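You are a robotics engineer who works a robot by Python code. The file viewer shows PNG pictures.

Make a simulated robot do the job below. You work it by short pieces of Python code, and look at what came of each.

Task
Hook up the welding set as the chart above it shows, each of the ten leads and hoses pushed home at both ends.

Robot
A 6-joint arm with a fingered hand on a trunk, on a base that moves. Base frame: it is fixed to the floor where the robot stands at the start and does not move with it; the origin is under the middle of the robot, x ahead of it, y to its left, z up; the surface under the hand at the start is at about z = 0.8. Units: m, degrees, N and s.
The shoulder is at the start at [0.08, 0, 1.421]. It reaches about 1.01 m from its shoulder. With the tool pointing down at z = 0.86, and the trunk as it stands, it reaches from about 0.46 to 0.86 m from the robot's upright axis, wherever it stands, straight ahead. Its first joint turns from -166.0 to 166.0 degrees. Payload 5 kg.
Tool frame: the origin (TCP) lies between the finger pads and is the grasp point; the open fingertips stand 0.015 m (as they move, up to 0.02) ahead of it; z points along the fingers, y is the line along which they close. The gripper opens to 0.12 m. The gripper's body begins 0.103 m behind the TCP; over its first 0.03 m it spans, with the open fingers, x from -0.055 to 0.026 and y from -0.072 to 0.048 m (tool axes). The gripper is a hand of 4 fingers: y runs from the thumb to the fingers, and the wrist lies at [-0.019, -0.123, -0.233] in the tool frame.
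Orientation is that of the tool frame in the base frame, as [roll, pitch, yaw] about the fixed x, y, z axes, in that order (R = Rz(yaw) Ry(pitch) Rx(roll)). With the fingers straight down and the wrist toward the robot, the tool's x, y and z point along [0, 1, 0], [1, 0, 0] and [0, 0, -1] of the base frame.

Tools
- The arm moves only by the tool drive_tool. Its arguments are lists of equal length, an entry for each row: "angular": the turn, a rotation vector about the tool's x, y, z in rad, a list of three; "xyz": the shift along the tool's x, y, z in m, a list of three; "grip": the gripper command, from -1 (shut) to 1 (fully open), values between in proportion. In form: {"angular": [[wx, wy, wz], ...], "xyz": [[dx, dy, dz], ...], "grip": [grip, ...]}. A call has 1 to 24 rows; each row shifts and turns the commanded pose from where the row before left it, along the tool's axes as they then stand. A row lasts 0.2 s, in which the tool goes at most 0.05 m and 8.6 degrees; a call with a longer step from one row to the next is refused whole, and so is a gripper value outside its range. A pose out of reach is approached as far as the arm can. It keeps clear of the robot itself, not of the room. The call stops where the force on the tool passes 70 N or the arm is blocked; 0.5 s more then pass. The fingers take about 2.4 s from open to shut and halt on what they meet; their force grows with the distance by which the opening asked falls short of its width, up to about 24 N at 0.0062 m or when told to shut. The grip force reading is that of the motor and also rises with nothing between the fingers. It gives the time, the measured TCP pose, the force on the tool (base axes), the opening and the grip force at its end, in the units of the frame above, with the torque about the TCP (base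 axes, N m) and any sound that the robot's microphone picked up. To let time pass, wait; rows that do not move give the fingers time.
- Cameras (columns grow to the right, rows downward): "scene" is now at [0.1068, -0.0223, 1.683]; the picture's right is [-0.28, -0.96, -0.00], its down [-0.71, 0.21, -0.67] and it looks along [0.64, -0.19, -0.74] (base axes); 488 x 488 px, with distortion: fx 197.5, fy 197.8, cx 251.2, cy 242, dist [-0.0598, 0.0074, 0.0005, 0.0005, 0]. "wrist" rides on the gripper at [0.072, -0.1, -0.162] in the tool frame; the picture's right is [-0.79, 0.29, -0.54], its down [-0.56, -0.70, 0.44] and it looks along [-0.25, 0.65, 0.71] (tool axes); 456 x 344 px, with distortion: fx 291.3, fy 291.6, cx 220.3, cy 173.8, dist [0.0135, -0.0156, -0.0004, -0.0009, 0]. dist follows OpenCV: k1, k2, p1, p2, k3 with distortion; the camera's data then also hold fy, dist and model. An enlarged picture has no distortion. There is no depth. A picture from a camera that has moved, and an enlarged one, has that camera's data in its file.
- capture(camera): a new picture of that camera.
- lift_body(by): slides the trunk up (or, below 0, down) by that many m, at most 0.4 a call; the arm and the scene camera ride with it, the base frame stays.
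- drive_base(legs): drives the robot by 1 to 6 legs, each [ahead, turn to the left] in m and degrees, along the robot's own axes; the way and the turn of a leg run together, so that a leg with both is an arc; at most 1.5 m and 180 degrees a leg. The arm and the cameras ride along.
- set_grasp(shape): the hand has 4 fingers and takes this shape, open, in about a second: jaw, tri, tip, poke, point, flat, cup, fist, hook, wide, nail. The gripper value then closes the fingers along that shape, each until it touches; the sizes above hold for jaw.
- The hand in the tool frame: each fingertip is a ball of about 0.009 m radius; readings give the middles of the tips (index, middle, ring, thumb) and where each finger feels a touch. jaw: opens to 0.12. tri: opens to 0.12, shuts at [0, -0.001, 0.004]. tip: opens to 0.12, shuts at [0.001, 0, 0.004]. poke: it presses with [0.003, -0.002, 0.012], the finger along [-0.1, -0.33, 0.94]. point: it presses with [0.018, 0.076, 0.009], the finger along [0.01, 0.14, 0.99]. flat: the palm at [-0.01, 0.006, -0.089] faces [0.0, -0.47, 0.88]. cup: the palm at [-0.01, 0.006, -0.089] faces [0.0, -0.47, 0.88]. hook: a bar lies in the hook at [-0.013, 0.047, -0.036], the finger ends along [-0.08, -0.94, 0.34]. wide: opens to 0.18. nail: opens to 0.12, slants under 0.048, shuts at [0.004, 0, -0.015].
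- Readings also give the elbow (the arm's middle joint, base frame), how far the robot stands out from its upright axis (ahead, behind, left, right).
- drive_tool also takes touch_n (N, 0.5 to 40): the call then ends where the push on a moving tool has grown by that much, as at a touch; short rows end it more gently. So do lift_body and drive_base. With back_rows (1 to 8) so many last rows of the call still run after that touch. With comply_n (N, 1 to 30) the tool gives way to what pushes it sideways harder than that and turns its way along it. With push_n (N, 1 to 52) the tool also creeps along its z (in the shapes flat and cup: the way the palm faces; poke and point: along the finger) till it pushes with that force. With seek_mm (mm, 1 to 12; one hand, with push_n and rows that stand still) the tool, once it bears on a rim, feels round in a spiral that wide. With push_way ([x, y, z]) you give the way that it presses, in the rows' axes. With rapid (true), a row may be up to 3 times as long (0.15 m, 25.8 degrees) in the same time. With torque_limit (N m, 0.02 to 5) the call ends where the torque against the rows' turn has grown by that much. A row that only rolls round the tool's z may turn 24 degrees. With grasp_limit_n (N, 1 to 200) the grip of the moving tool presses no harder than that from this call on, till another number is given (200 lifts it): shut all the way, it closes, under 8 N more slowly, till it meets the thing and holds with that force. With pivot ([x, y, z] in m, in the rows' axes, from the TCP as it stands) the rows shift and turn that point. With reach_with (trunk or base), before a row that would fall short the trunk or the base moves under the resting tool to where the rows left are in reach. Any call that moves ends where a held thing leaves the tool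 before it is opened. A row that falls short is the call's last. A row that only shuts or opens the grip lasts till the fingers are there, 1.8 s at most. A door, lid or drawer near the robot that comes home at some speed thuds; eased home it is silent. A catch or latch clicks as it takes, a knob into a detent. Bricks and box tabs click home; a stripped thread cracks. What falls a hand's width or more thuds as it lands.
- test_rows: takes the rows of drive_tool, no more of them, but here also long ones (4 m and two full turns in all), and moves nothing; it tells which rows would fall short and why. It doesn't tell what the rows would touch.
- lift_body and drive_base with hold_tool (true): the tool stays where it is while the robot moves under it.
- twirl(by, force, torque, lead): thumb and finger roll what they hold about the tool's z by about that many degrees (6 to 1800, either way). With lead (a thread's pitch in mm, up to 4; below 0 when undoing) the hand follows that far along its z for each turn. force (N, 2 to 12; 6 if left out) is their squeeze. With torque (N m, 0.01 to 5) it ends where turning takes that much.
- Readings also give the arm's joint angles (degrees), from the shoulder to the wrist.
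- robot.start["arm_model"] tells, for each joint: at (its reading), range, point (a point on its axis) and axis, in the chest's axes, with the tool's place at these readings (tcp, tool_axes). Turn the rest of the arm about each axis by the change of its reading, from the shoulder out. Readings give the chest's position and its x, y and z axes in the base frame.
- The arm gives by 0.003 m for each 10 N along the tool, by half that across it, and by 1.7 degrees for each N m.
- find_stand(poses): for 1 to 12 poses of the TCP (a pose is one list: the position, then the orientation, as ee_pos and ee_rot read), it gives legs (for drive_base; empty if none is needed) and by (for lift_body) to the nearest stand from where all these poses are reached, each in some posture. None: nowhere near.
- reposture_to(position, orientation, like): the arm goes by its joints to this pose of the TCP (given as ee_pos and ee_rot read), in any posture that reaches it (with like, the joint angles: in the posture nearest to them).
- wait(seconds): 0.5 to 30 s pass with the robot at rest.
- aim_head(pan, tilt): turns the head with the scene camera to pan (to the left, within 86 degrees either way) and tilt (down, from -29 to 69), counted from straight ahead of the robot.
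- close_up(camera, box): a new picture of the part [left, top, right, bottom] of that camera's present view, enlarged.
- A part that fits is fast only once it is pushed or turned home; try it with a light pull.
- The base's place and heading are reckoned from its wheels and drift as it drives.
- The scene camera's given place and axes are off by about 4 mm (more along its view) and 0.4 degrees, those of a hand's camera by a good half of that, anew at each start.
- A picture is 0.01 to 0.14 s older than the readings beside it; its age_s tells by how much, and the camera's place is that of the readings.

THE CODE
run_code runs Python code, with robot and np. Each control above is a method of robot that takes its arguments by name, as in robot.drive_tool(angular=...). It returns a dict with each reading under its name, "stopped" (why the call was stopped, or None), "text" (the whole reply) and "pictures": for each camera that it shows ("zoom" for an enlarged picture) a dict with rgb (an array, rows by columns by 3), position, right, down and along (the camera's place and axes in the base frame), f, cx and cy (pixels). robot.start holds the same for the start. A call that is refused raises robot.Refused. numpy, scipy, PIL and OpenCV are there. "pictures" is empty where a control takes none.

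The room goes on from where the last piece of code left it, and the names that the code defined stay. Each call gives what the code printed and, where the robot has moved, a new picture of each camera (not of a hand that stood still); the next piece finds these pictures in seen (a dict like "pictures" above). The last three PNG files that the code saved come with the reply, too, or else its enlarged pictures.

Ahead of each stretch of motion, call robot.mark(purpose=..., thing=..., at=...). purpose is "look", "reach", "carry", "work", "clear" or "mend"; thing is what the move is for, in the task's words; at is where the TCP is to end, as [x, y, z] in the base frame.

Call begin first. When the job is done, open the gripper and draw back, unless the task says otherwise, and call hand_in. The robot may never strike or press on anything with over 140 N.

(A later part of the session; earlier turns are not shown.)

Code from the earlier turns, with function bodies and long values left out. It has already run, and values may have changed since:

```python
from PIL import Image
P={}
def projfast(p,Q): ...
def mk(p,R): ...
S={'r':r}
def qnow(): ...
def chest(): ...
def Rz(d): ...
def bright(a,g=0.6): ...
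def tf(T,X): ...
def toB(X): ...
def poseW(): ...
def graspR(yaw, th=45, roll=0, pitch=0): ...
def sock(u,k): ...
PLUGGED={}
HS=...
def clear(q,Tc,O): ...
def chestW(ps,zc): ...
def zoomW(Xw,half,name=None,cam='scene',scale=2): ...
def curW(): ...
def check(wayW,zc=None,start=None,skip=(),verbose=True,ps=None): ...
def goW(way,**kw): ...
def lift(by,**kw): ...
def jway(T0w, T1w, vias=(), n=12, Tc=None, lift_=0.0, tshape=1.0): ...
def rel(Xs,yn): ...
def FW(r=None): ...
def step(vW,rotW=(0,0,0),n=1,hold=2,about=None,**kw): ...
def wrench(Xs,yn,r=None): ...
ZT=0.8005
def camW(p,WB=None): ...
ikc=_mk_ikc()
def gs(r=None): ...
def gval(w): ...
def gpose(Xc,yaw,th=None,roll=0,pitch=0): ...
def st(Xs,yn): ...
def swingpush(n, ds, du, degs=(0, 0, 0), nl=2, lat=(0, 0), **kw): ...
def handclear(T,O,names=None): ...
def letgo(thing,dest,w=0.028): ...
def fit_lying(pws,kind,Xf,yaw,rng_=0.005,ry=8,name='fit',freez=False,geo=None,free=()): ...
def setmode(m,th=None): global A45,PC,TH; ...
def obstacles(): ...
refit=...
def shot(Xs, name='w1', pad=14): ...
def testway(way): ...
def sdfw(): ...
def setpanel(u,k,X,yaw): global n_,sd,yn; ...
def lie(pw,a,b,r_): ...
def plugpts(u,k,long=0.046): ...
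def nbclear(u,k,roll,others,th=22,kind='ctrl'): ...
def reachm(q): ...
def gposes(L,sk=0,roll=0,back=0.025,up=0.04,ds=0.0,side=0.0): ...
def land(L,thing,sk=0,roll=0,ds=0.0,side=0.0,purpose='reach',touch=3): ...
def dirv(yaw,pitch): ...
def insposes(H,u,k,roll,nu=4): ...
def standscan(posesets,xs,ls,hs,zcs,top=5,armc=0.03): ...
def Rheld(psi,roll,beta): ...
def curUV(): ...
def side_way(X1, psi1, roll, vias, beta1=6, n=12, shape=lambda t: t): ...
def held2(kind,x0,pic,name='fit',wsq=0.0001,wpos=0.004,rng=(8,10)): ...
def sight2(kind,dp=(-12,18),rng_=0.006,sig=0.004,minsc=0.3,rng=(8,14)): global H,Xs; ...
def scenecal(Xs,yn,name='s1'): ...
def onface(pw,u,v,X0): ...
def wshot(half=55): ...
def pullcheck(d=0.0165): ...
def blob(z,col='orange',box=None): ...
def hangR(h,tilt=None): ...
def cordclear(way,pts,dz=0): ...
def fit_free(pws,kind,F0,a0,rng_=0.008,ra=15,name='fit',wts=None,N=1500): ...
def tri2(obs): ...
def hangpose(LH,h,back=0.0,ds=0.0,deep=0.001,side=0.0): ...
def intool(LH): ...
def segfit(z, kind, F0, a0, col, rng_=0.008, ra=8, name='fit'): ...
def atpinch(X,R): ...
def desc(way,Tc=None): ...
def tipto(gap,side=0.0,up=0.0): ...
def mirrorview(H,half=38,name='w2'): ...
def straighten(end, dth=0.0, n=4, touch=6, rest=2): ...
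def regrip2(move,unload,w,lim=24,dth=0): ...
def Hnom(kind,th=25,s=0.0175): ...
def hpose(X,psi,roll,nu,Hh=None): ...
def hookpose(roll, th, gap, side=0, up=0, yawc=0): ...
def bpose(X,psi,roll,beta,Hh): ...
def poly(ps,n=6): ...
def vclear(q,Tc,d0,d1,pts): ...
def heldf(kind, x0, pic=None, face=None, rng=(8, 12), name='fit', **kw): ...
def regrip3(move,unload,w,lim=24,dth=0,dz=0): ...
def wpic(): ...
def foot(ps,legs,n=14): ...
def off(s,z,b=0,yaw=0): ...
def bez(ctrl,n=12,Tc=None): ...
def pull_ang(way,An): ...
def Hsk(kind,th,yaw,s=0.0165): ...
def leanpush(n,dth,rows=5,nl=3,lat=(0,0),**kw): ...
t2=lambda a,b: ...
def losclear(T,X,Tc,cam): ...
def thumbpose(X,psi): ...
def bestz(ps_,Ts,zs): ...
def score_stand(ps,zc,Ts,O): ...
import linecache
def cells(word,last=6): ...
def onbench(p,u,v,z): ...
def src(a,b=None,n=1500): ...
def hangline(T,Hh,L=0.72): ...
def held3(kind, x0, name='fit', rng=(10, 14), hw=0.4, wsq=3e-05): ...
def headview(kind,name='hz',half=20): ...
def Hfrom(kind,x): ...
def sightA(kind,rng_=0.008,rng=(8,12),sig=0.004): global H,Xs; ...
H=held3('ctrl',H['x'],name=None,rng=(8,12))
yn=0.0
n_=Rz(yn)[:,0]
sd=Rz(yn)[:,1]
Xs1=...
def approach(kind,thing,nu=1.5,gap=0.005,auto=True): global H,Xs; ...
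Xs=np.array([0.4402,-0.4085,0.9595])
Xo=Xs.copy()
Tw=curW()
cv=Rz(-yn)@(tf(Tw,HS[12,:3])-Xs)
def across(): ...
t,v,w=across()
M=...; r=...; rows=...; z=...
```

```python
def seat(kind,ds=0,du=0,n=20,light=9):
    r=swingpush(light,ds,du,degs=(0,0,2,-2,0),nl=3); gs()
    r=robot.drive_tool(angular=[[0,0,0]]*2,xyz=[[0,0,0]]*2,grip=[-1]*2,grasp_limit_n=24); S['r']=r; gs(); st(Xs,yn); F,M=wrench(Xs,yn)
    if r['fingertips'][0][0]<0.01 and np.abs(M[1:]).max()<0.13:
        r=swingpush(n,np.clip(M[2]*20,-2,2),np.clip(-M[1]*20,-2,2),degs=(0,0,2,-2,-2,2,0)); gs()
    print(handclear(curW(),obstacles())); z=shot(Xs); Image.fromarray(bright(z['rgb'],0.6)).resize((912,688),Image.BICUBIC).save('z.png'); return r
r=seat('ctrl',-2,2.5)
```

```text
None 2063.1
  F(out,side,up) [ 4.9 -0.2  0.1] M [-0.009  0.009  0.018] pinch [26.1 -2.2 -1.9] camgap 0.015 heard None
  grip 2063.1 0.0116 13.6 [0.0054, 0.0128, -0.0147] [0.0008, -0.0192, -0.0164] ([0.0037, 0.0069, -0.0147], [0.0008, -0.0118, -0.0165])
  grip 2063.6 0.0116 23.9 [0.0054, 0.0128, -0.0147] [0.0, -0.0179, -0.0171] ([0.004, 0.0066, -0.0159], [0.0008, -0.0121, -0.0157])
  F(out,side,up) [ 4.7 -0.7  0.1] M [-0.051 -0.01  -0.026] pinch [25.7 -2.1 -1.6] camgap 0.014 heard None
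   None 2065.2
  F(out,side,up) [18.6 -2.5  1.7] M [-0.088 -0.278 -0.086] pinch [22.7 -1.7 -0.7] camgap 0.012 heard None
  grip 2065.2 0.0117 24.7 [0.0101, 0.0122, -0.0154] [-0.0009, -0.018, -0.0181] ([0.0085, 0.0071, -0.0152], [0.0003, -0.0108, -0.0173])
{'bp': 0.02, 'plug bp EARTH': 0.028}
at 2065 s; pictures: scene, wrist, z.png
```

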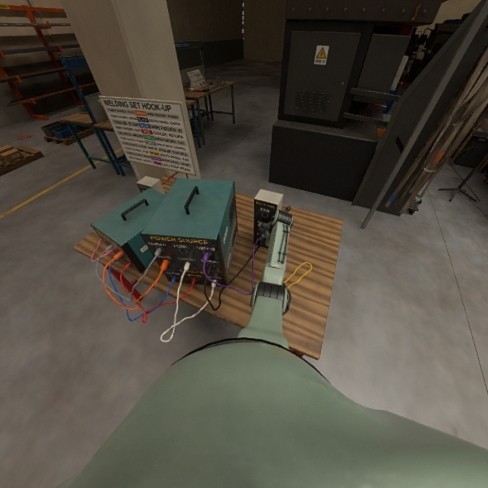

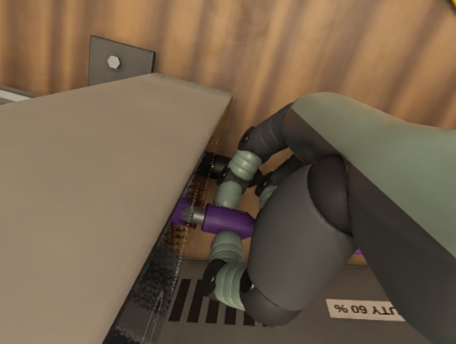

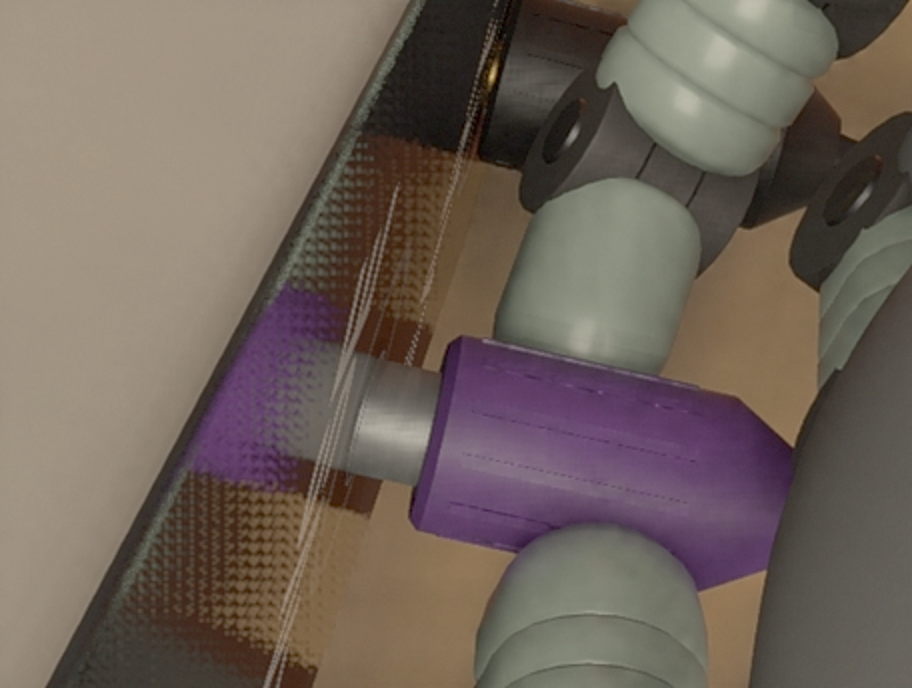

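```python
r=swingpush(21,-2,4,degs=(0,0,0,2,-2,-2,2),nl=3); gs(); print(handclear(curW(),obstacles())); z=shot(Xs); Image.fromarray(bright(z['rgb'],0.6)).resize((912,688),Image.BICUBIC).save('z.png')
if r.get('heard')=='snap': pullcheck(0.0035+0.00055*wrench(Xs,yn)[0][0]); st(Xs,yn)
```

```text
None 2067.1
  F(out,side,up) [21.6 -1.3  1.6] M [-0.069 -0.191 -0.068] pinch [20.9  0.1  0.8] camgap 0.003 heard None
  grip 2067.1 0.0108 23.8 [0.0109, 0.012, -0.0158] [-0.002, -0.0173, -0.0183] ([0.0094, 0.0065, -0.0147], [-0.0002, -0.0099, -0.019])
{'bp': 0.017}
at 2067 s; pictures: scene, wrist, z.png
```

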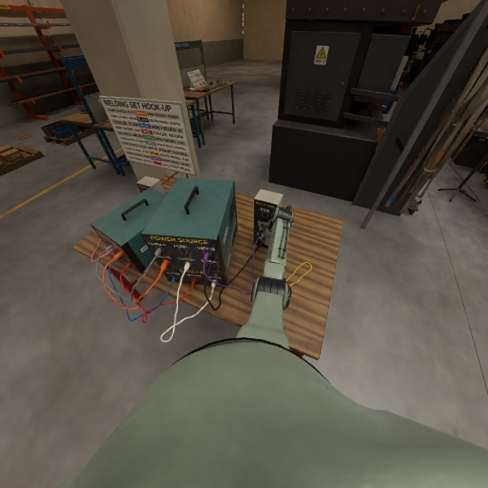

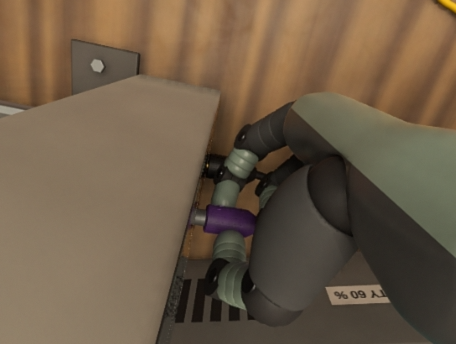

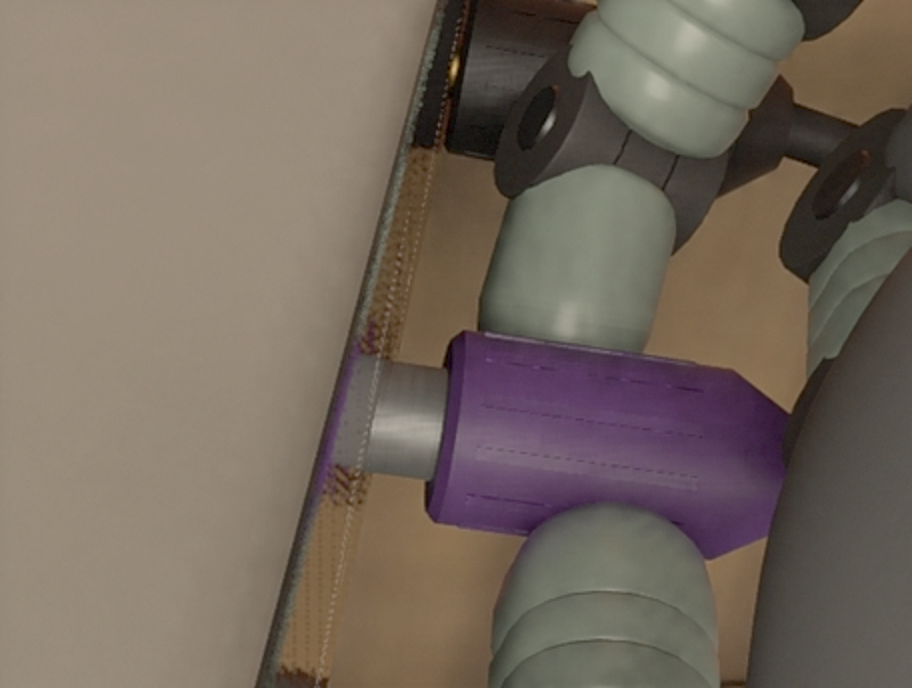

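```python
robot.mark(purpose='mend',thing='purple plug at booth SENSE',at=toB(curW()[:3,3]+n_*0.005).tolist())
r=regrip3((4.0,-1.2,1.2),0.0105,0.022,dz=0); z=shot(Xs); Image.fromarray(bright(z['rgb'],0.6)).resize((912,688),Image.BICUBIC).save('z.png')
```

```text
regrip None 2069.9
  F(out,side,up) [0.3 0.3 0.2] M [-0.016 -0.021  0.011] pinch [28.5 -0.6  2.2] camgap 0.010 heard None
  grip 2069.9 0.0134 24.2 [0.0047, 0.0146, -0.015] [0.0033, -0.0166, -0.0173] ([0.0044, 0.009, -0.0167], [0.0037, -0.0099, -0.0163])
at 2070 s; pictures: scene, wrist, z.png
```

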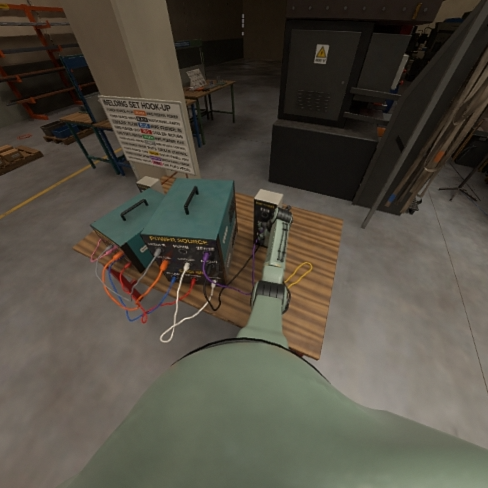

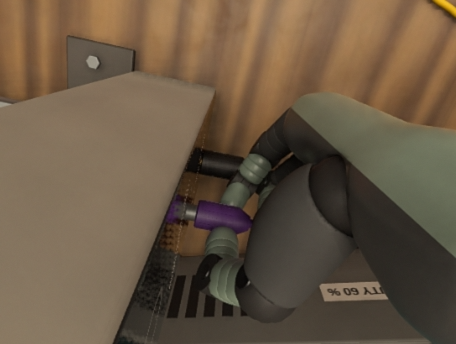

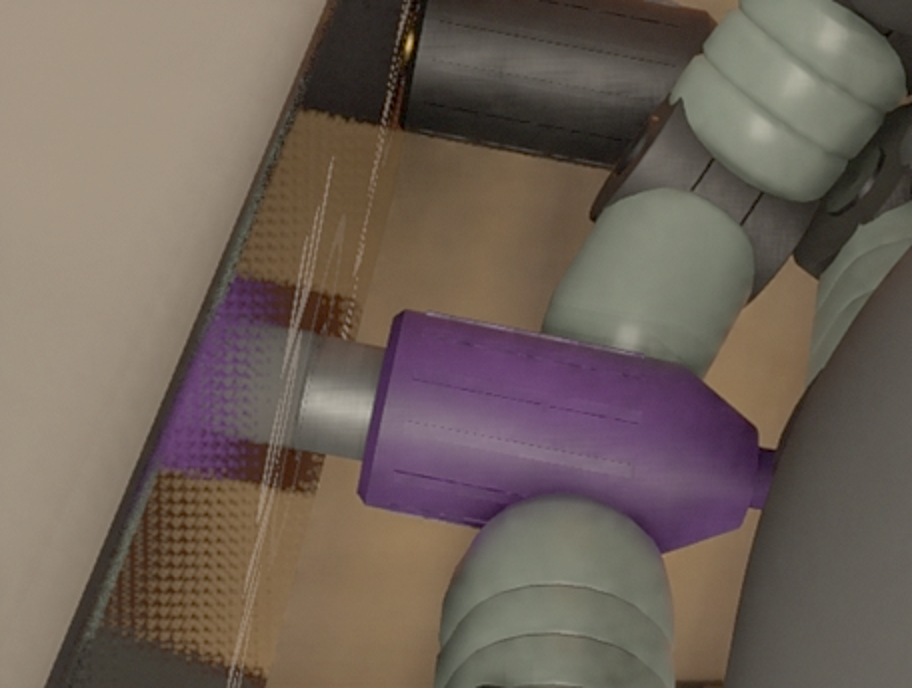

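```python
robot.mark(purpose='work',thing='purple plug into booth SENSE',at=toB(curW()[:3,3]-n_*0.008).tolist())
def finish(n=21,ds=0,du=0,degs=(0,0,0,2,-2,-2,2),**kw):
    r=swingpush(n,ds,du,degs=degs,nl=3,**kw); gs()
    if r.get('heard')=='snap': pullcheck(0.0035+0.00055*wrench(Xs,yn)[0][0]); st(Xs,yn)
    print(handclear(curW(),obstacles())); z=shot(Xs); Image.fromarray(bright(z['rgb'],0.6)).resize((912,688),Image.BICUBIC).save('z.png'); return r
r=finish(21,-0.5,1)
```

```text
None 2071.9
  F(out,side,up) [18.1 -1.3  1.9] M [ 0.025 -0.083  0.008] pinch [19.2 -1.6  1.2] camgap -0.002 heard snap
  grip 2071.9 0.0138 23.2 [0.0047, 0.0146, -0.015] [0.0005, -0.016, -0.0189] ([0.0045, 0.0092, -0.0161], [0.0027, -0.009, -0.0172])
   None 2072.9 TCP W [ 0.4598 -0.4232  0.9519] {}
  F W [-7.3 -0.8 -0.1] T W [-0.015 -0.056  0.16 ] tips [0.0047, 0.0146, -0.015] [0.0035, -0.0174, -0.0176]
pull 7.3 N, pinch moved 3.0 mm None
  F(out,side,up) [-7.3 -0.8 -0.1] M [-0.018 -0.011  0.03 ] pinch [22.2 -0.6  2.4] camgap 0.001 heard None
{'bp': 0.017}
at 2073 s; pictures: scene, wrist, z.png
```

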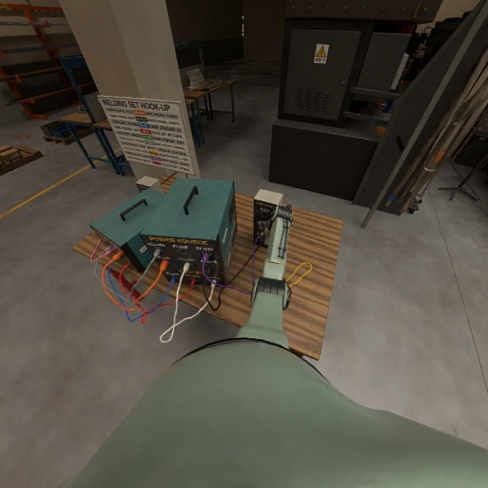

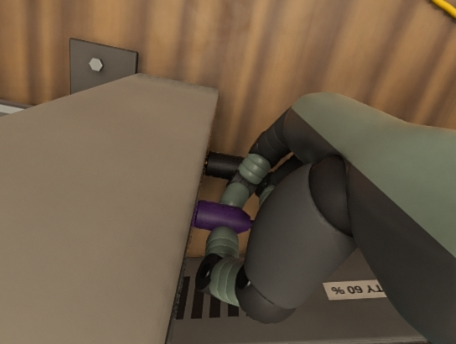

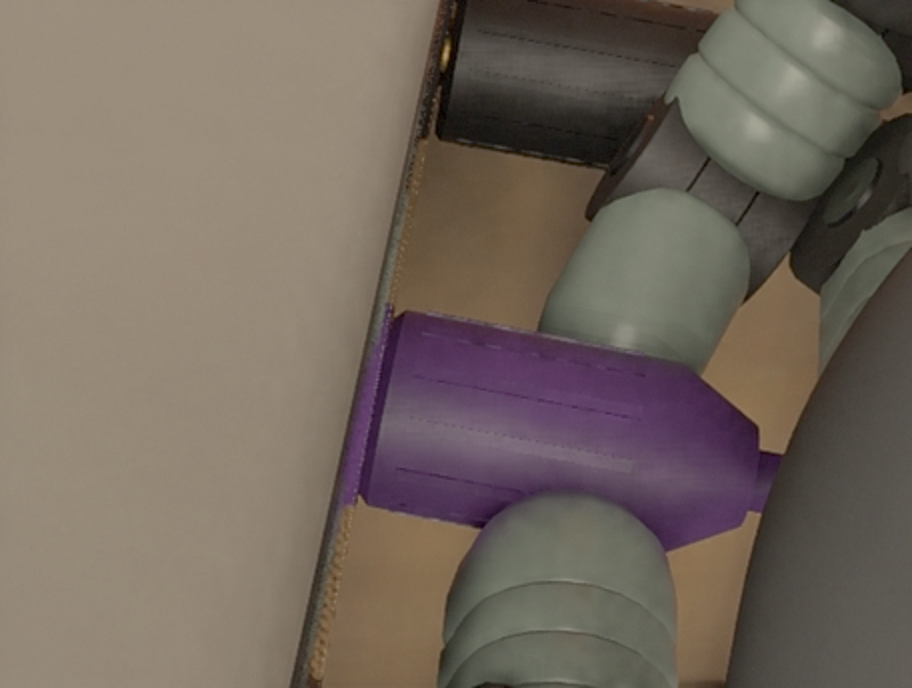

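```python
PLUGGED['bp SENSE']=(Xs.copy(),yn); dB=Xs-sock('bp','SENSE'); print(dB)
z=zoomW(sock('bp','EARTH')+dB+[0.004,0,0],19,'ze',cam='wrist',scale=2); print(z['f'],np.linalg.norm(camW(z)['position']-sock('bp','EARTH')))
for i in range(300,len(linecache.cache)-1):
    pass
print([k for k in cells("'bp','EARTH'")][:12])
```

```text
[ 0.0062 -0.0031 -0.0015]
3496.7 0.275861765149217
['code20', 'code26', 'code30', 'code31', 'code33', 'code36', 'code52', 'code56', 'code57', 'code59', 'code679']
at 2073 s; pictures: ze.png
```

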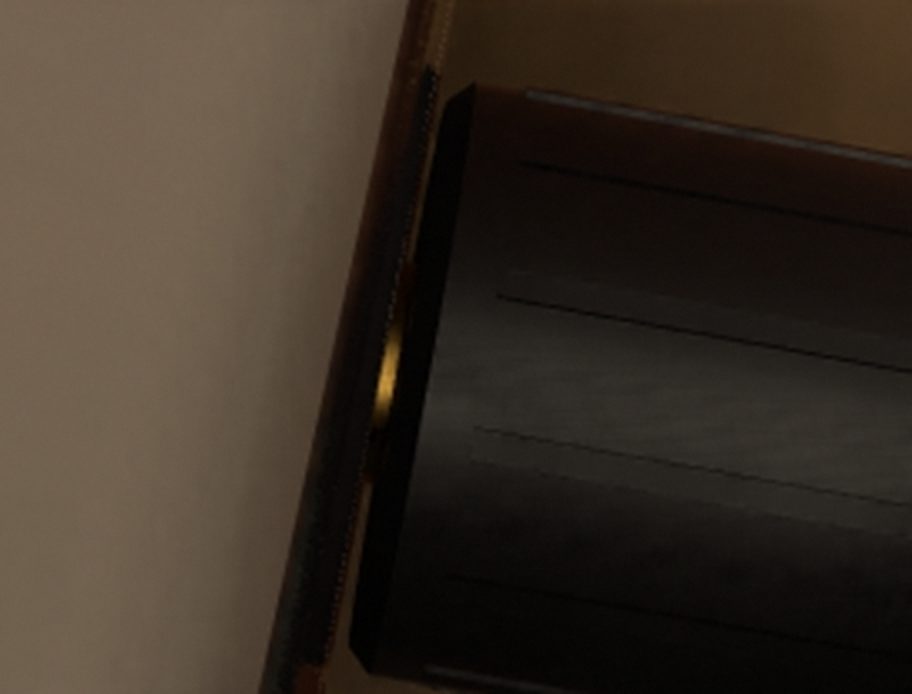

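```python
step(-n_*0.004,n=1,hold=0); T_=curW(); T1=T_.copy(); T1[:3,3]+=-T_[:3,2]*0.025+n_*0.004; T2=T_.copy(); T2[:3,3]+=-T_[:3,2]*0.07+n_*0.01+sd*0.01
setmode('nail',20); Ty=gpose((0.70,-0.19,0.93),-15); Ci=np.linalg.inv(S['WB']@chest()); q2=ikc(Ci@T2); qy=ikc(Ci@Ty); print(q2.round(0),qy.round(0))
wq=jway(T2,Ty,vias=[(0.56,-0.2,1.02)],n=16); ck=check(wq,start=T2); print([T[:3,3].round(2).tolist() for T in wq[::3]]); ok=testway([T1,T2]+wq)
letgo('purple plug at booth SENSE',Ty[:3,3],w=0.030); gs()
r=goW([T1,T2],vmax=0.025,quiet=True); print(r['stopped']); FW(r)
z=zoomW((0.72,-0.34,0.86),50,'a2',scale=2); pa2=camW(z); pw2=camW(robot.capture(camera='wrist')['pictures']['wrist'])
```

```text
None 2073.5 TCP W [ 0.4595 -0.423   0.9525] {}
  F W [-0.5  0.2  0. ] T W [0.   0.   0.02] tips [0.0047, 0.0146, -0.015] [0.0035, -0.0174, -0.0176]
[ 27.  35.  75.  21. -94. 126.] [  46.   26.   76.   42. -115.  -68.]
joint margin 0 [  46.   26.   76.   42. -115.  -68.] clear 0.057 ('bp', 'thIP') max step 6 end q [  46.   26.   76.   42. -115.  -68.]
[[0.51, -0.34, 0.99], [0.53, -0.29, 0.99], [0.57, -0.25, 0.99], [0.61, -0.22, 0.97], [0.65, -0.2, 0.95], [0.7, -0.19, 0.91]]
every row is in reach
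  grip 2074.7 0.032 0.1 [0.0039, 0.0245, -0.0151] [0.0032, -0.0252, -0.0159] None
None
  F W [-0.2  0.9 -0.1] T W [ 0.042 -0.001  0.02 ] tips [0.0039, 0.0245, -0.0151] [0.0032, -0.0246, -0.0154]
at 2076 s; pictures: scene, wrist, a2.png
```

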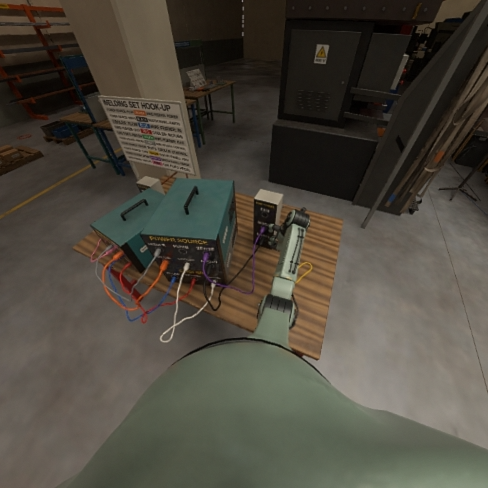

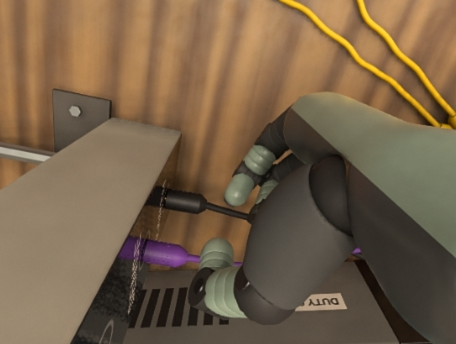

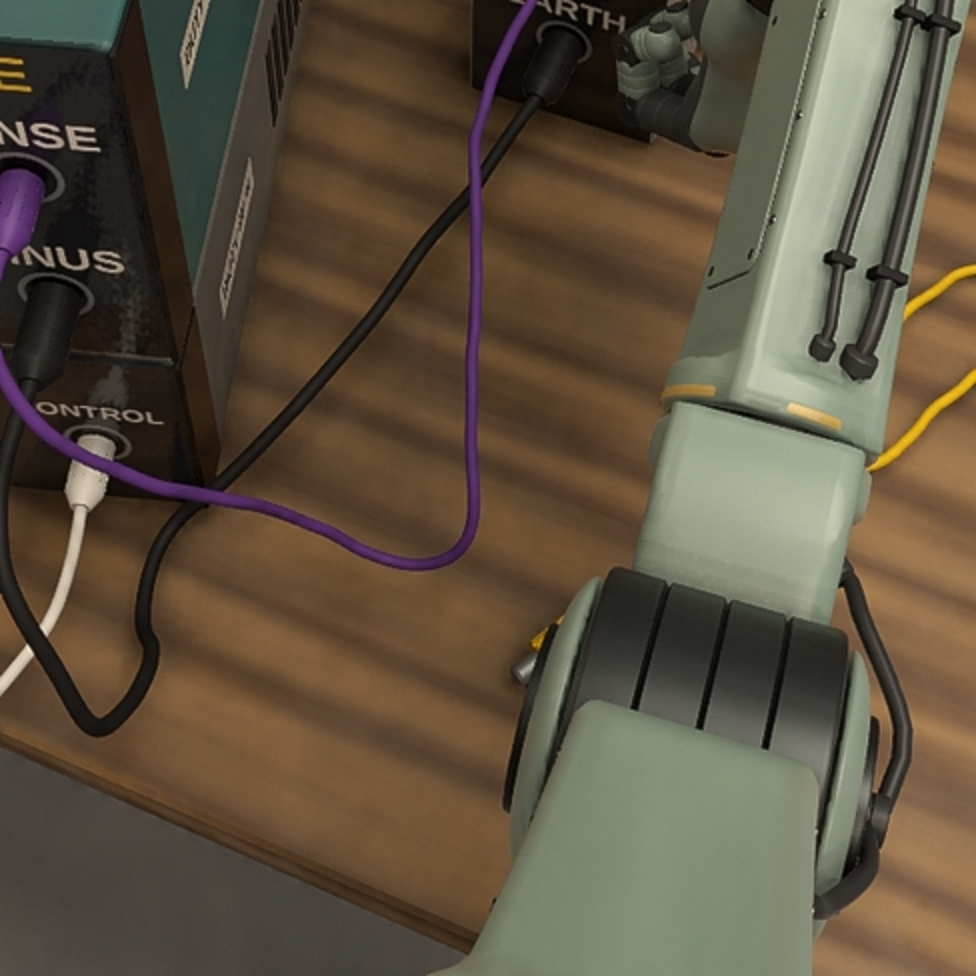

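```python
robot.mark(purpose='reach',thing='yellow lead plugs',at=toB(np.array([0.73,-0.25,0.83])).tolist())
zc=S['r']['chest position'][2]; Tc=chestW(poseW(),1.545); Ts=curW().copy(); Ts[2,3]+=1.545-zc
Ty=gpose((0.68,-0.2,0.92),-25); wq=jway(Ts,Ty,vias=[(0.56,-0.2,1.08)],n=16,Tc=Tc); ck=check(wq,zc=1.545,start=Ts); print(clear(qnow(),Tc,obstacles())[:3])
lift(1.545-zc); z=zoomW((0.72,-0.34,0.86),50,'a3',scale=2); pa3=camW(z)
if ck and ck[0]>3 and ck[1]>0.03 and testway(wq):
    r=goW(wq,vmax=0.04,wmax=8.4,quiet=True); print(r['stopped'],qnow().round(0)); z=zoomW((0.76,-0.3,0.84),45,'a4',scale=2)
```

```text
joint margin 18 [ 37.  36.  67.  28. -97.  69.] clear 0.057 ('bp', 'thIP') max step 6 end q [ 46.  27.  56.  40. -93. -74.]
(np.float64(0.05402986910512285), 'bp', 'thIP')
stopped: None | time_s: 2078.2 | ee_pos: [1.059, 0.3977, 1.0921] | chest position: [1.7535, 0.0407, 1.5446]
every row is in reach
None [ 46.  26.  57.  40. -93. -73.]
at 2083 s; pictures: scene, wrist, a3.png, a4.png
```

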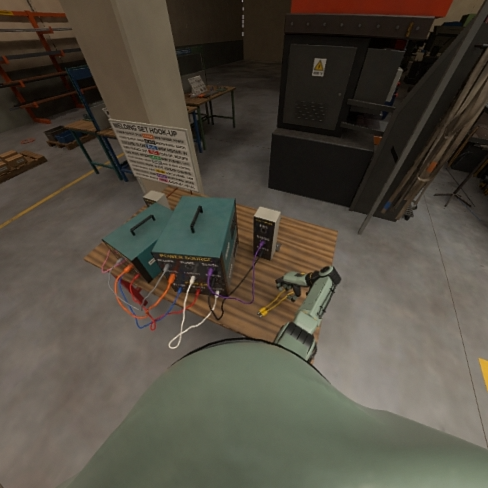

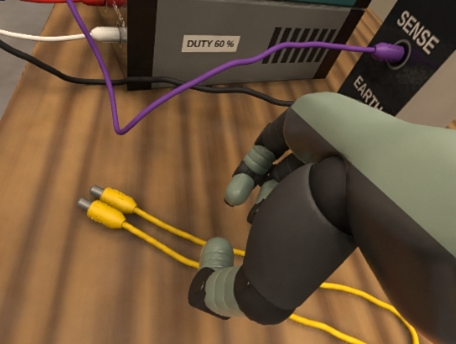

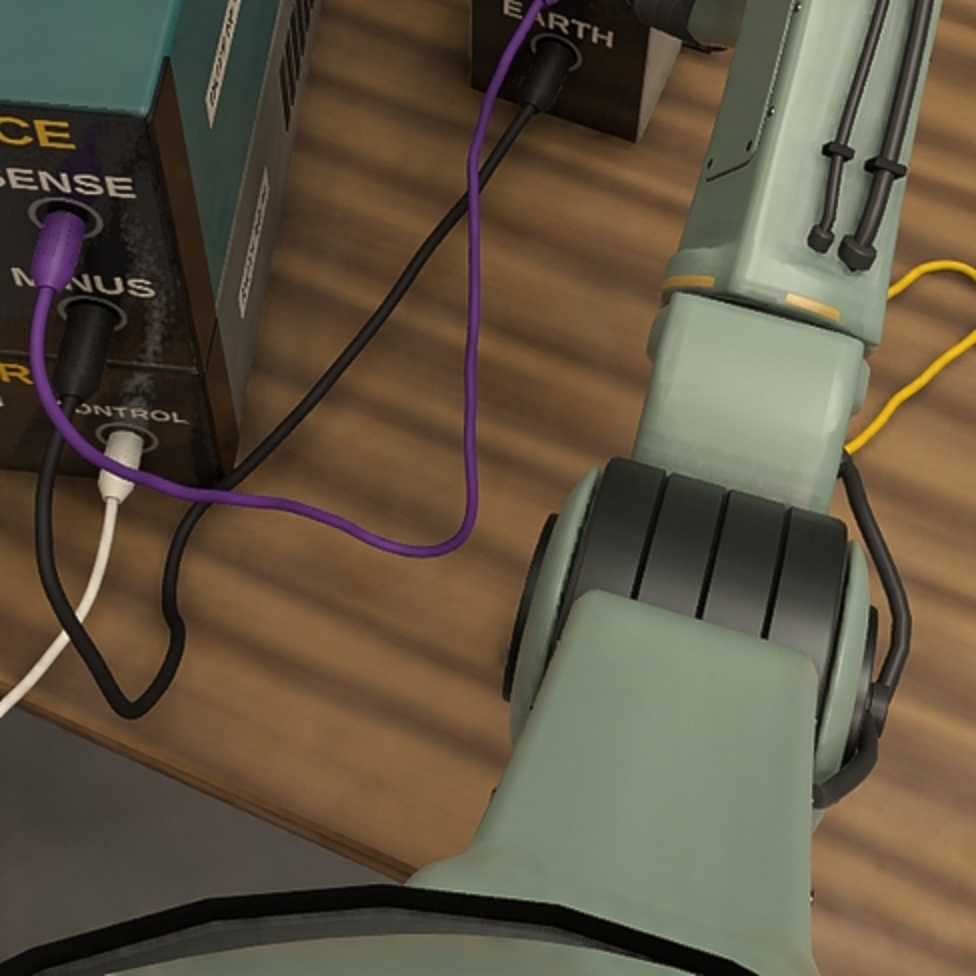

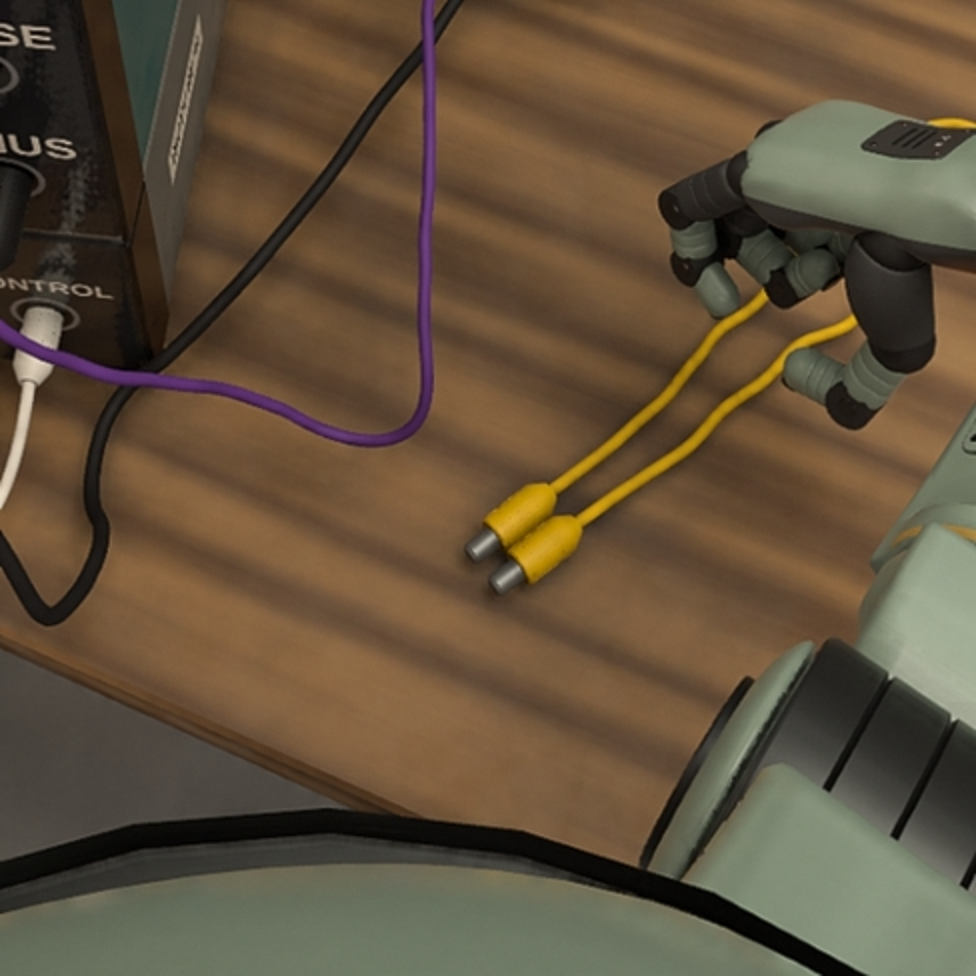

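```python
pa4=camW(P['a4']); pw=camW(robot.capture(camera='wrist')['pictures']['wrist'])
for uv in ((390,440),(420,415),(425,380),(350,438)): X=tri2([(pa4,(uv[0]/2,uv[1]/2)),(pw,(121,132))]); print(uv,X.round(3),projfast(pw,X).round(0),projfast(pa4,X).round(0)*2)
LY=[]
for (u,v),(u2,v2) in (((495,532),(552,490)),((521,566),(580,523))):
    F=onbench(pa4,u/2,v/2,ZT+0.0097); B=onbench(pa4,u2/2,v2/2,ZT+0.0097); LY.append(fit_lying([pa4],'ctrl',F,np.degrees(np.arctan2(*(F-B)[1::-1])),name=None,rng_=0.004,ry=5))
z=zoomW(LY[0]['F']-LY[0]['a']*0.02,60,'w1',cam='wrist',scale=0); LYw=[fit_lying([camW(z)],'ctrl',L_['F'],L_['yaw'],rng_=0.008,ry=5,name='fit' if i else None) for i,L_ in enumerate(LY)]
r=robot.set_grasp(shape='poke'); S['r']=r; print(r['fingertips'],r['grip_width'],r['time_s'])
```

```text
(390, 440) [ 0.761 -0.351  0.848] [[118. 134.]] [[390. 432.]]
(420, 415) [ 0.756 -0.337  0.866] [[122. 131.]] [[420. 418.]]
(425, 380) [ 0.749 -0.335  0.874] [[128. 127.]] [[428. 400.]]
(350, 438) [ 0.761 -0.372  0.828] [[120. 133.]] [[350. 434.]]
lying F [ 0.7726 -0.2903  0.8102] yaw -30.2 shift [ 0.4 -0.   0.8] score 0.50
lying F [ 0.7829 -0.2736  0.8102] yaw -31.0 shift [ 0.2 -0.9  0.7] score 0.52
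lying F [ 0.7713 -0.296   0.8102] yaw -29.5 shift [-1.2 -5.8  0.7] score 0.56
lying F [ 0.7813 -0.2801  0.8102] yaw -30.7 shift [-1.6 -6.4  0.3] score 0.70
[[0.0042, 0.0038, 0.0054], [-0.0117, -0.0039, -0.0492], [-0.0329, -0.009, -0.0592], [0.0129, -0.0008, -0.0433]] 0.0 2084.7
at 2085 s; pictures: scene, wrist, fit.png
```

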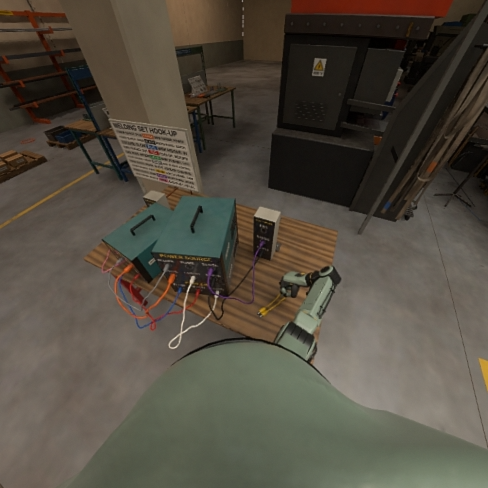

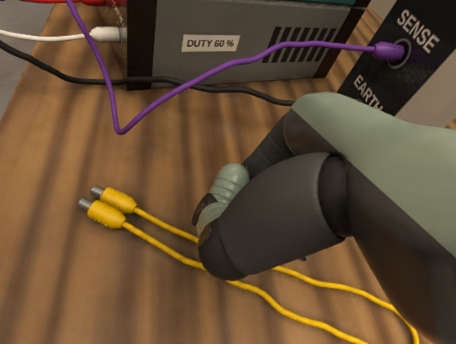

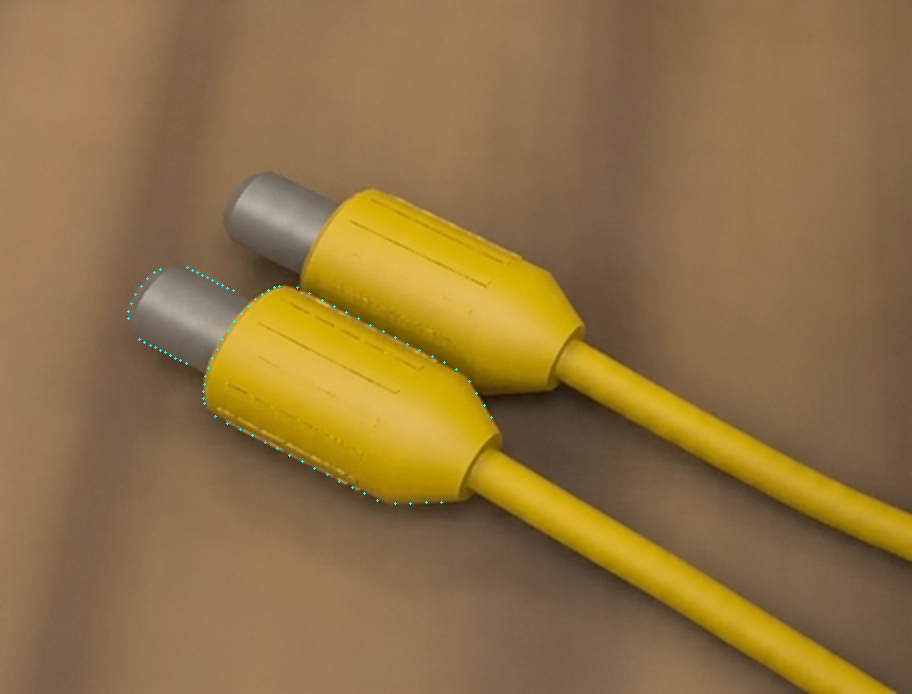

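```python
LA,LBb=LYw; PK=np.array(S['r']['fingertips'][0]); pz=camW(P['w1'])
pA=[onbench(pz,u/2,v/2,z_) for u,v,z_ in ((760,470,0.808),(880,528,0.806))]; pB=[onbench(pz,u/2,v/2,z_) for u,v,z_ in ((690,588,0.808),(820,672,0.806))]
a_=Rz(-30)[:,0]; lf=Rz(-30)[:,1]; F0=(LA['F']+LBb['F'])/2
print([(Rz(30)@(p_-F0)*1000).round(0) for p_ in pA+pB])
CU2=poly([(0.47,-0.407,0.958),(0.55,-0.40,0.93),(0.65,-0.372,0.89),(0.75,-0.342,0.868),(0.765,-0.356,0.86),(0.80,-0.41,0.92),(0.86,-0.47,1.0),(0.82,-0.518,1.075)])
GA,TpA=gposes(LA,-3); print('purple clearance at pick',cordclear([GA,TpA],CU2))
def pokepose(X,psi): R=graspR(psi,12); return mk(np.array(X)-R@PK,R)
Pm=(pA[1]+pB[1])/2; s0=(Pm-F0)@a_; l0=(Pm-F0)@lf; print(s0,l0)
pts=[(s0,l0,0.845,-28),(s0,l0,0.8125,-28),(s0+0.006,l0+0.004,0.8115,-28),(-0.052,0.018,0.8115,-27),(-0.048,0.04,0.8115,-24),(-0.053,0.062,0.8115,-21),(-0.061,0.082,0.8115,-18)]
way=[pokepose(np.r_[(F0+a_*s+lf*l)[:2],z_],p_) for s,l,z_,p_ in pts]; w0=jway(curW(),way[0],n=3); ck=check(w0+way); print(cordclear(w0+way,CU2))
if ck and ck[0]>3 and testway(w0+way):
    robot.mark(purpose='work',thing='yellow plugs, parted for grasping',at=toB(way[-1][:3,3]).tolist())
    r=goW(w0,vmax=0.03,quiet=True); z=zoomW(Pm,22,'a1',scale=2)
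    r=goW(way[1:2],vmax=0.012,quiet=True,touch_n=3); print(r['stopped'],tf(curW(),PK),r.get('touch')); z=zoomW(Pm,22,'a2',scale=2)
```

```text
[array([-67.,  -9.,  -2.]), array([-85., -10.,  -4.]), array([-67.,  11.,  -2.]), array([-88.,  12.,  -4.])]
purple clearance at pick 0.023
-0.08630082291803336 0.0012287867556497398
joint margin 24 [ 45.  25.  58.  40. -91. -73.] clear 0.025 ('table', 'idx') max step 5 end q [ 49.  15.  61.  37. -87. -90.]
0.052
every row is in reach
None [ 0.7017 -0.244   0.8117] None
at 2088 s; pictures: scene, wrist, a1.png, a2.png
```

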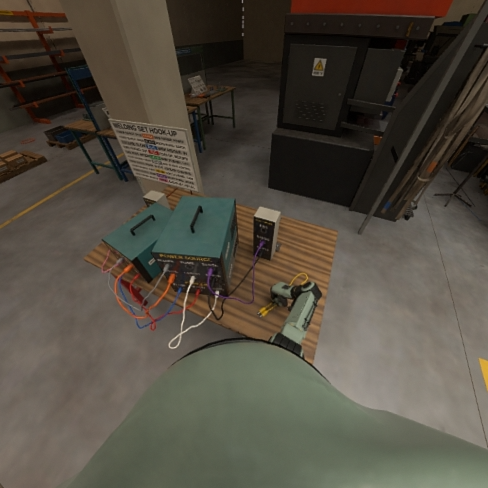

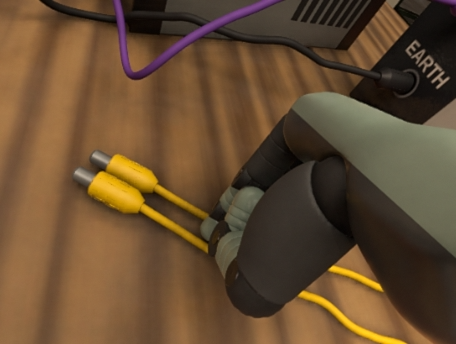

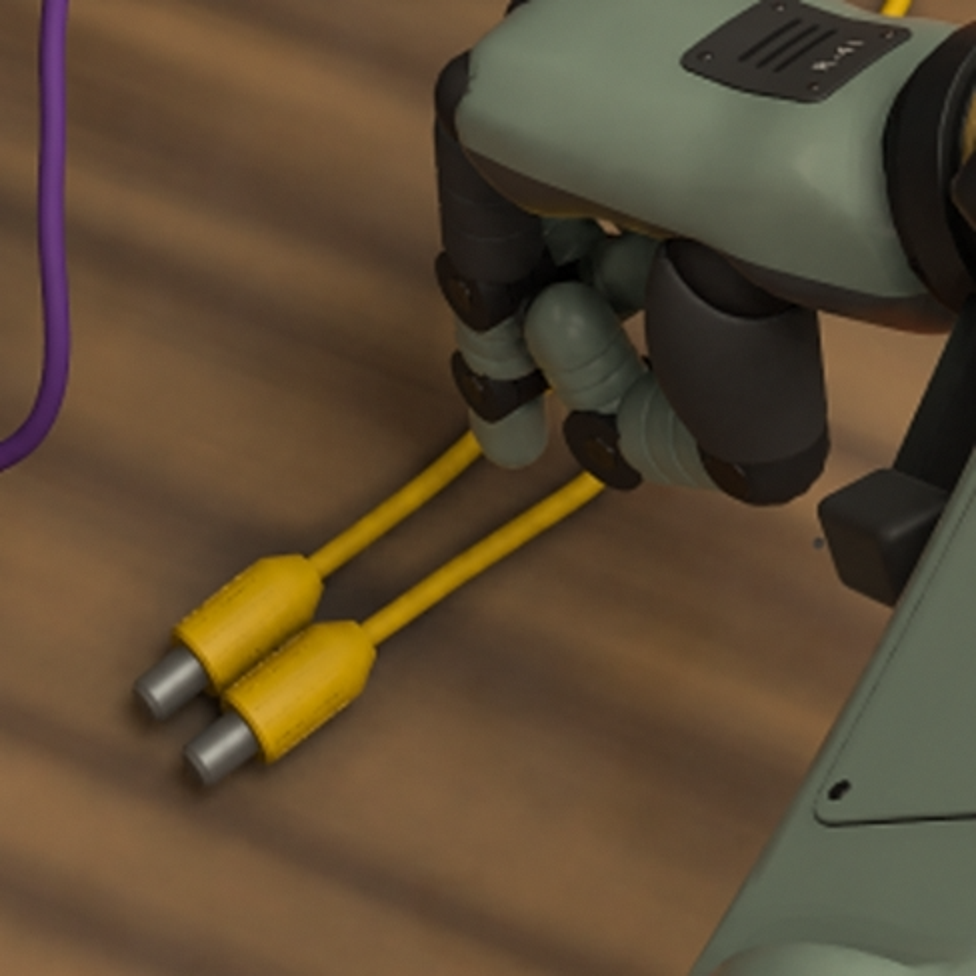

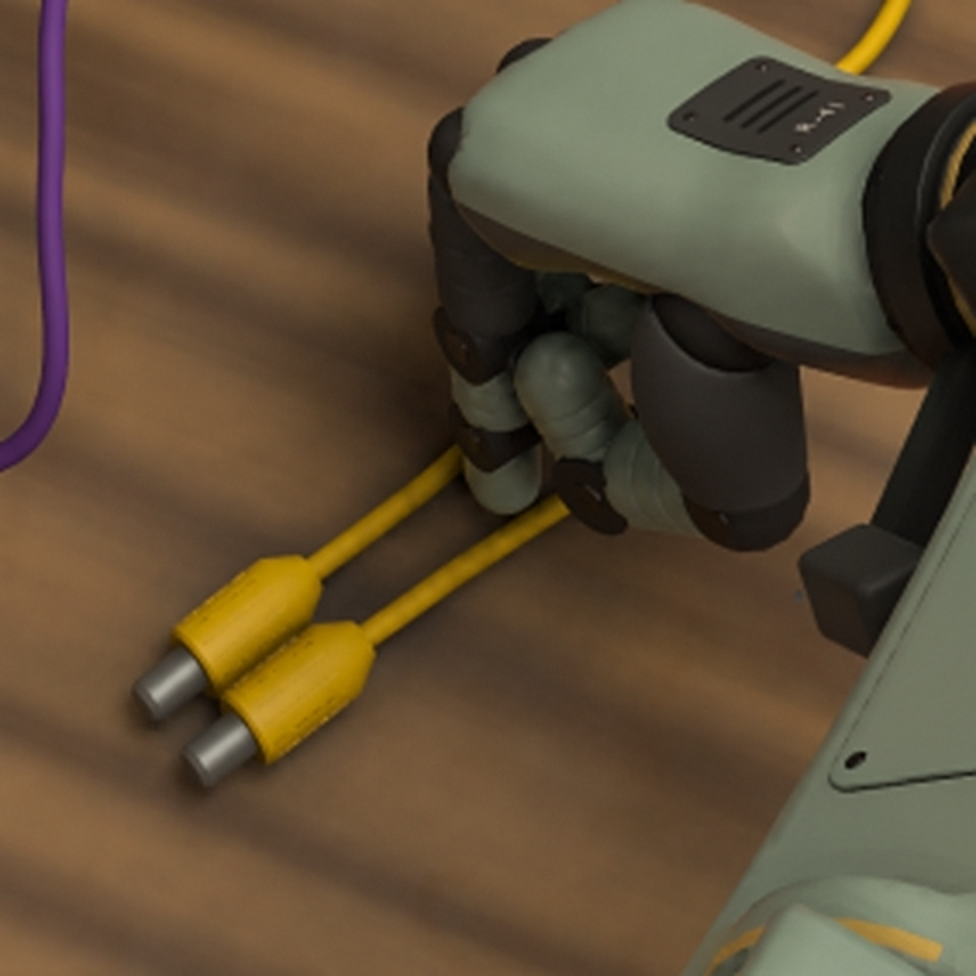

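```python
pts=[(-0.068,0.002,0.8115,-28),(-0.052,0.005,0.8115,-28),(-0.047,0.02,0.8115,-27),(-0.048,0.04,0.8115,-24),(-0.053,0.06,0.8115,-22),(-0.061,0.078,0.8115,-20)]
way=[pokepose(np.r_[(F0+a_*s+lf*l)[:2],z_],p_) for s,l,z_,p_ in pts]
r=goW(way,vmax=0.012,wmax=5,quiet=True,touch_n=5); print(r['stopped'],tf(curW(),PK),r.get('touch')); FW(r); z=zoomW(F0+lf*0.03-a_*0.03,26,'a2',scale=2)
```

```text
None [ 0.7591 -0.1911  0.8119] None
  F W [ 0.8 -0.   0.5] T W [ 0.035 -0.036  0.02 ] tips [0.0032, 0.0006, 0.0039] [0.0084, -0.0041, -0.0488]
at 2093 s; pictures: scene, wrist, a2.png
```

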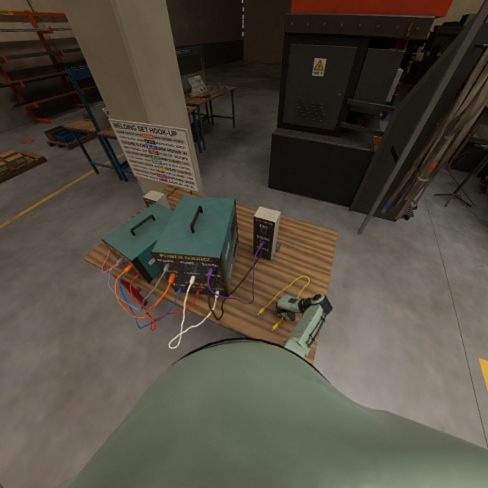

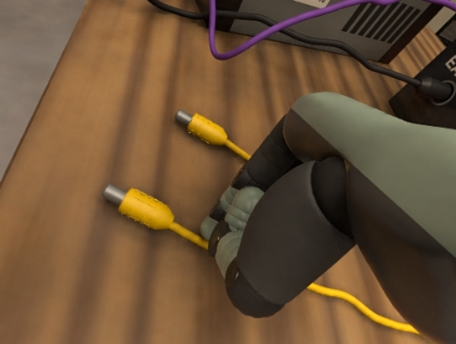

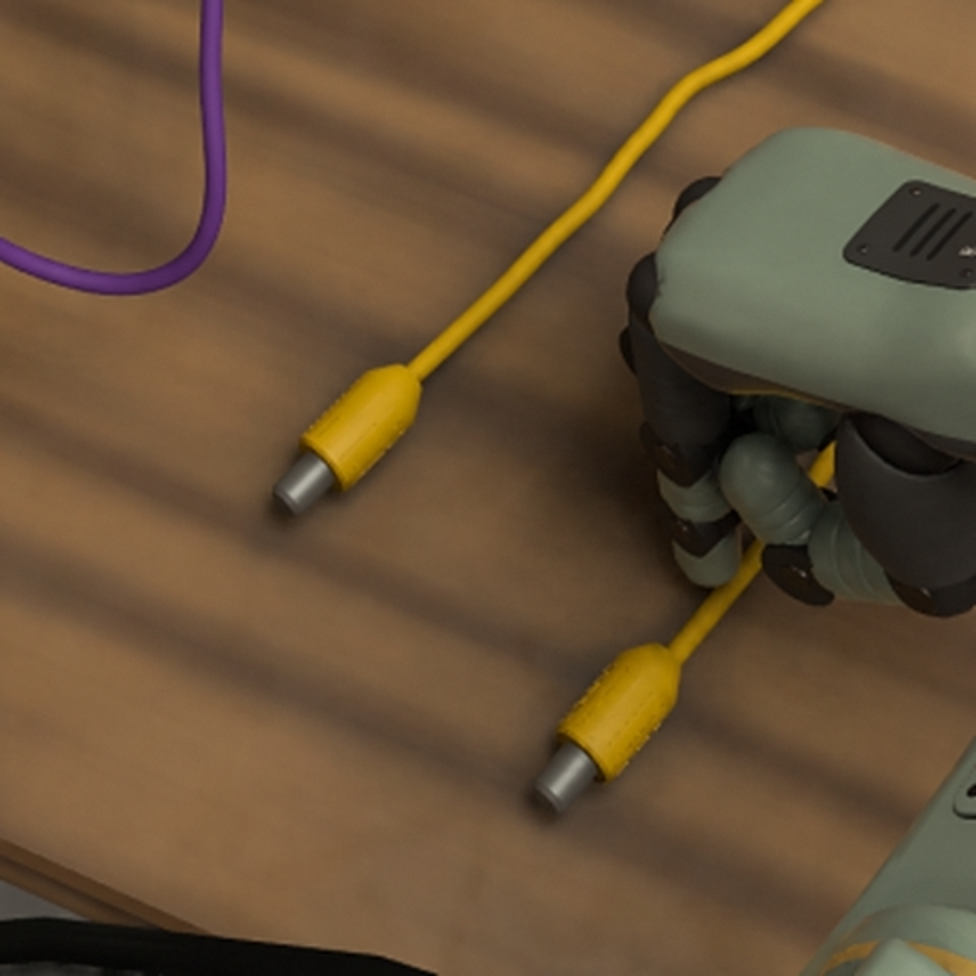

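```python
pa=camW(P['a2']); F=onbench(pa,586/2,753/2,ZT+0.0097); B=onbench(pa,675/2,652/2,ZT+0.0097); LBb=fit_lying([pa],'ctrl',F,np.degrees(np.arctan2(*(F-B)[1::-1])),name=None,rng_=0.004,ry=5)
robot.mark(purpose='reach',thing='yellow lead plug',at=toB(GA[:3,3]).tolist())
T1=curW().copy(); T1[:3,3]+=[-0.002,-0.006,0.02]; T2=gpose((0.74,-0.235,0.885),-28)
r=goW([T1,T2],vmax=0.03,quiet=True); r=robot.set_grasp(shape='nail'); S['r']=r; print(r['fingertips'])
setmode('nail',20); GA,TpA=gposes(LA,-3); S['grip']=gval(0.033)
r=goW(jway(curW(),TpA,n=6),grip=S['grip'],vmax=0.012,quiet=True); print(r['stopped']); gs(); LA=refit(LA,half=60,rng_=0.008,ry=8)
```

```text
lying F [ 0.8241 -0.199   0.8102] yaw -20.6 shift [ 0.1 -0.5  1.4] score 0.48
[[-0.0006, 0.0643, 0.0054], [-0.0124, -0.0039, -0.056], [-0.0327, -0.0073, -0.0647], [0.0003, -0.0673, 0.0029]]
None
  grip 2096.5 0.0391 0.7 [0.0027, 0.0279, -0.0146] [0.003, -0.029, -0.0164] None
lying F [ 0.7772 -0.2959  0.8102] yaw -23.0 shift [5.9 0.1 6.4] score 0.71
at 2096 s; pictures: scene, wrist, fit.png
```

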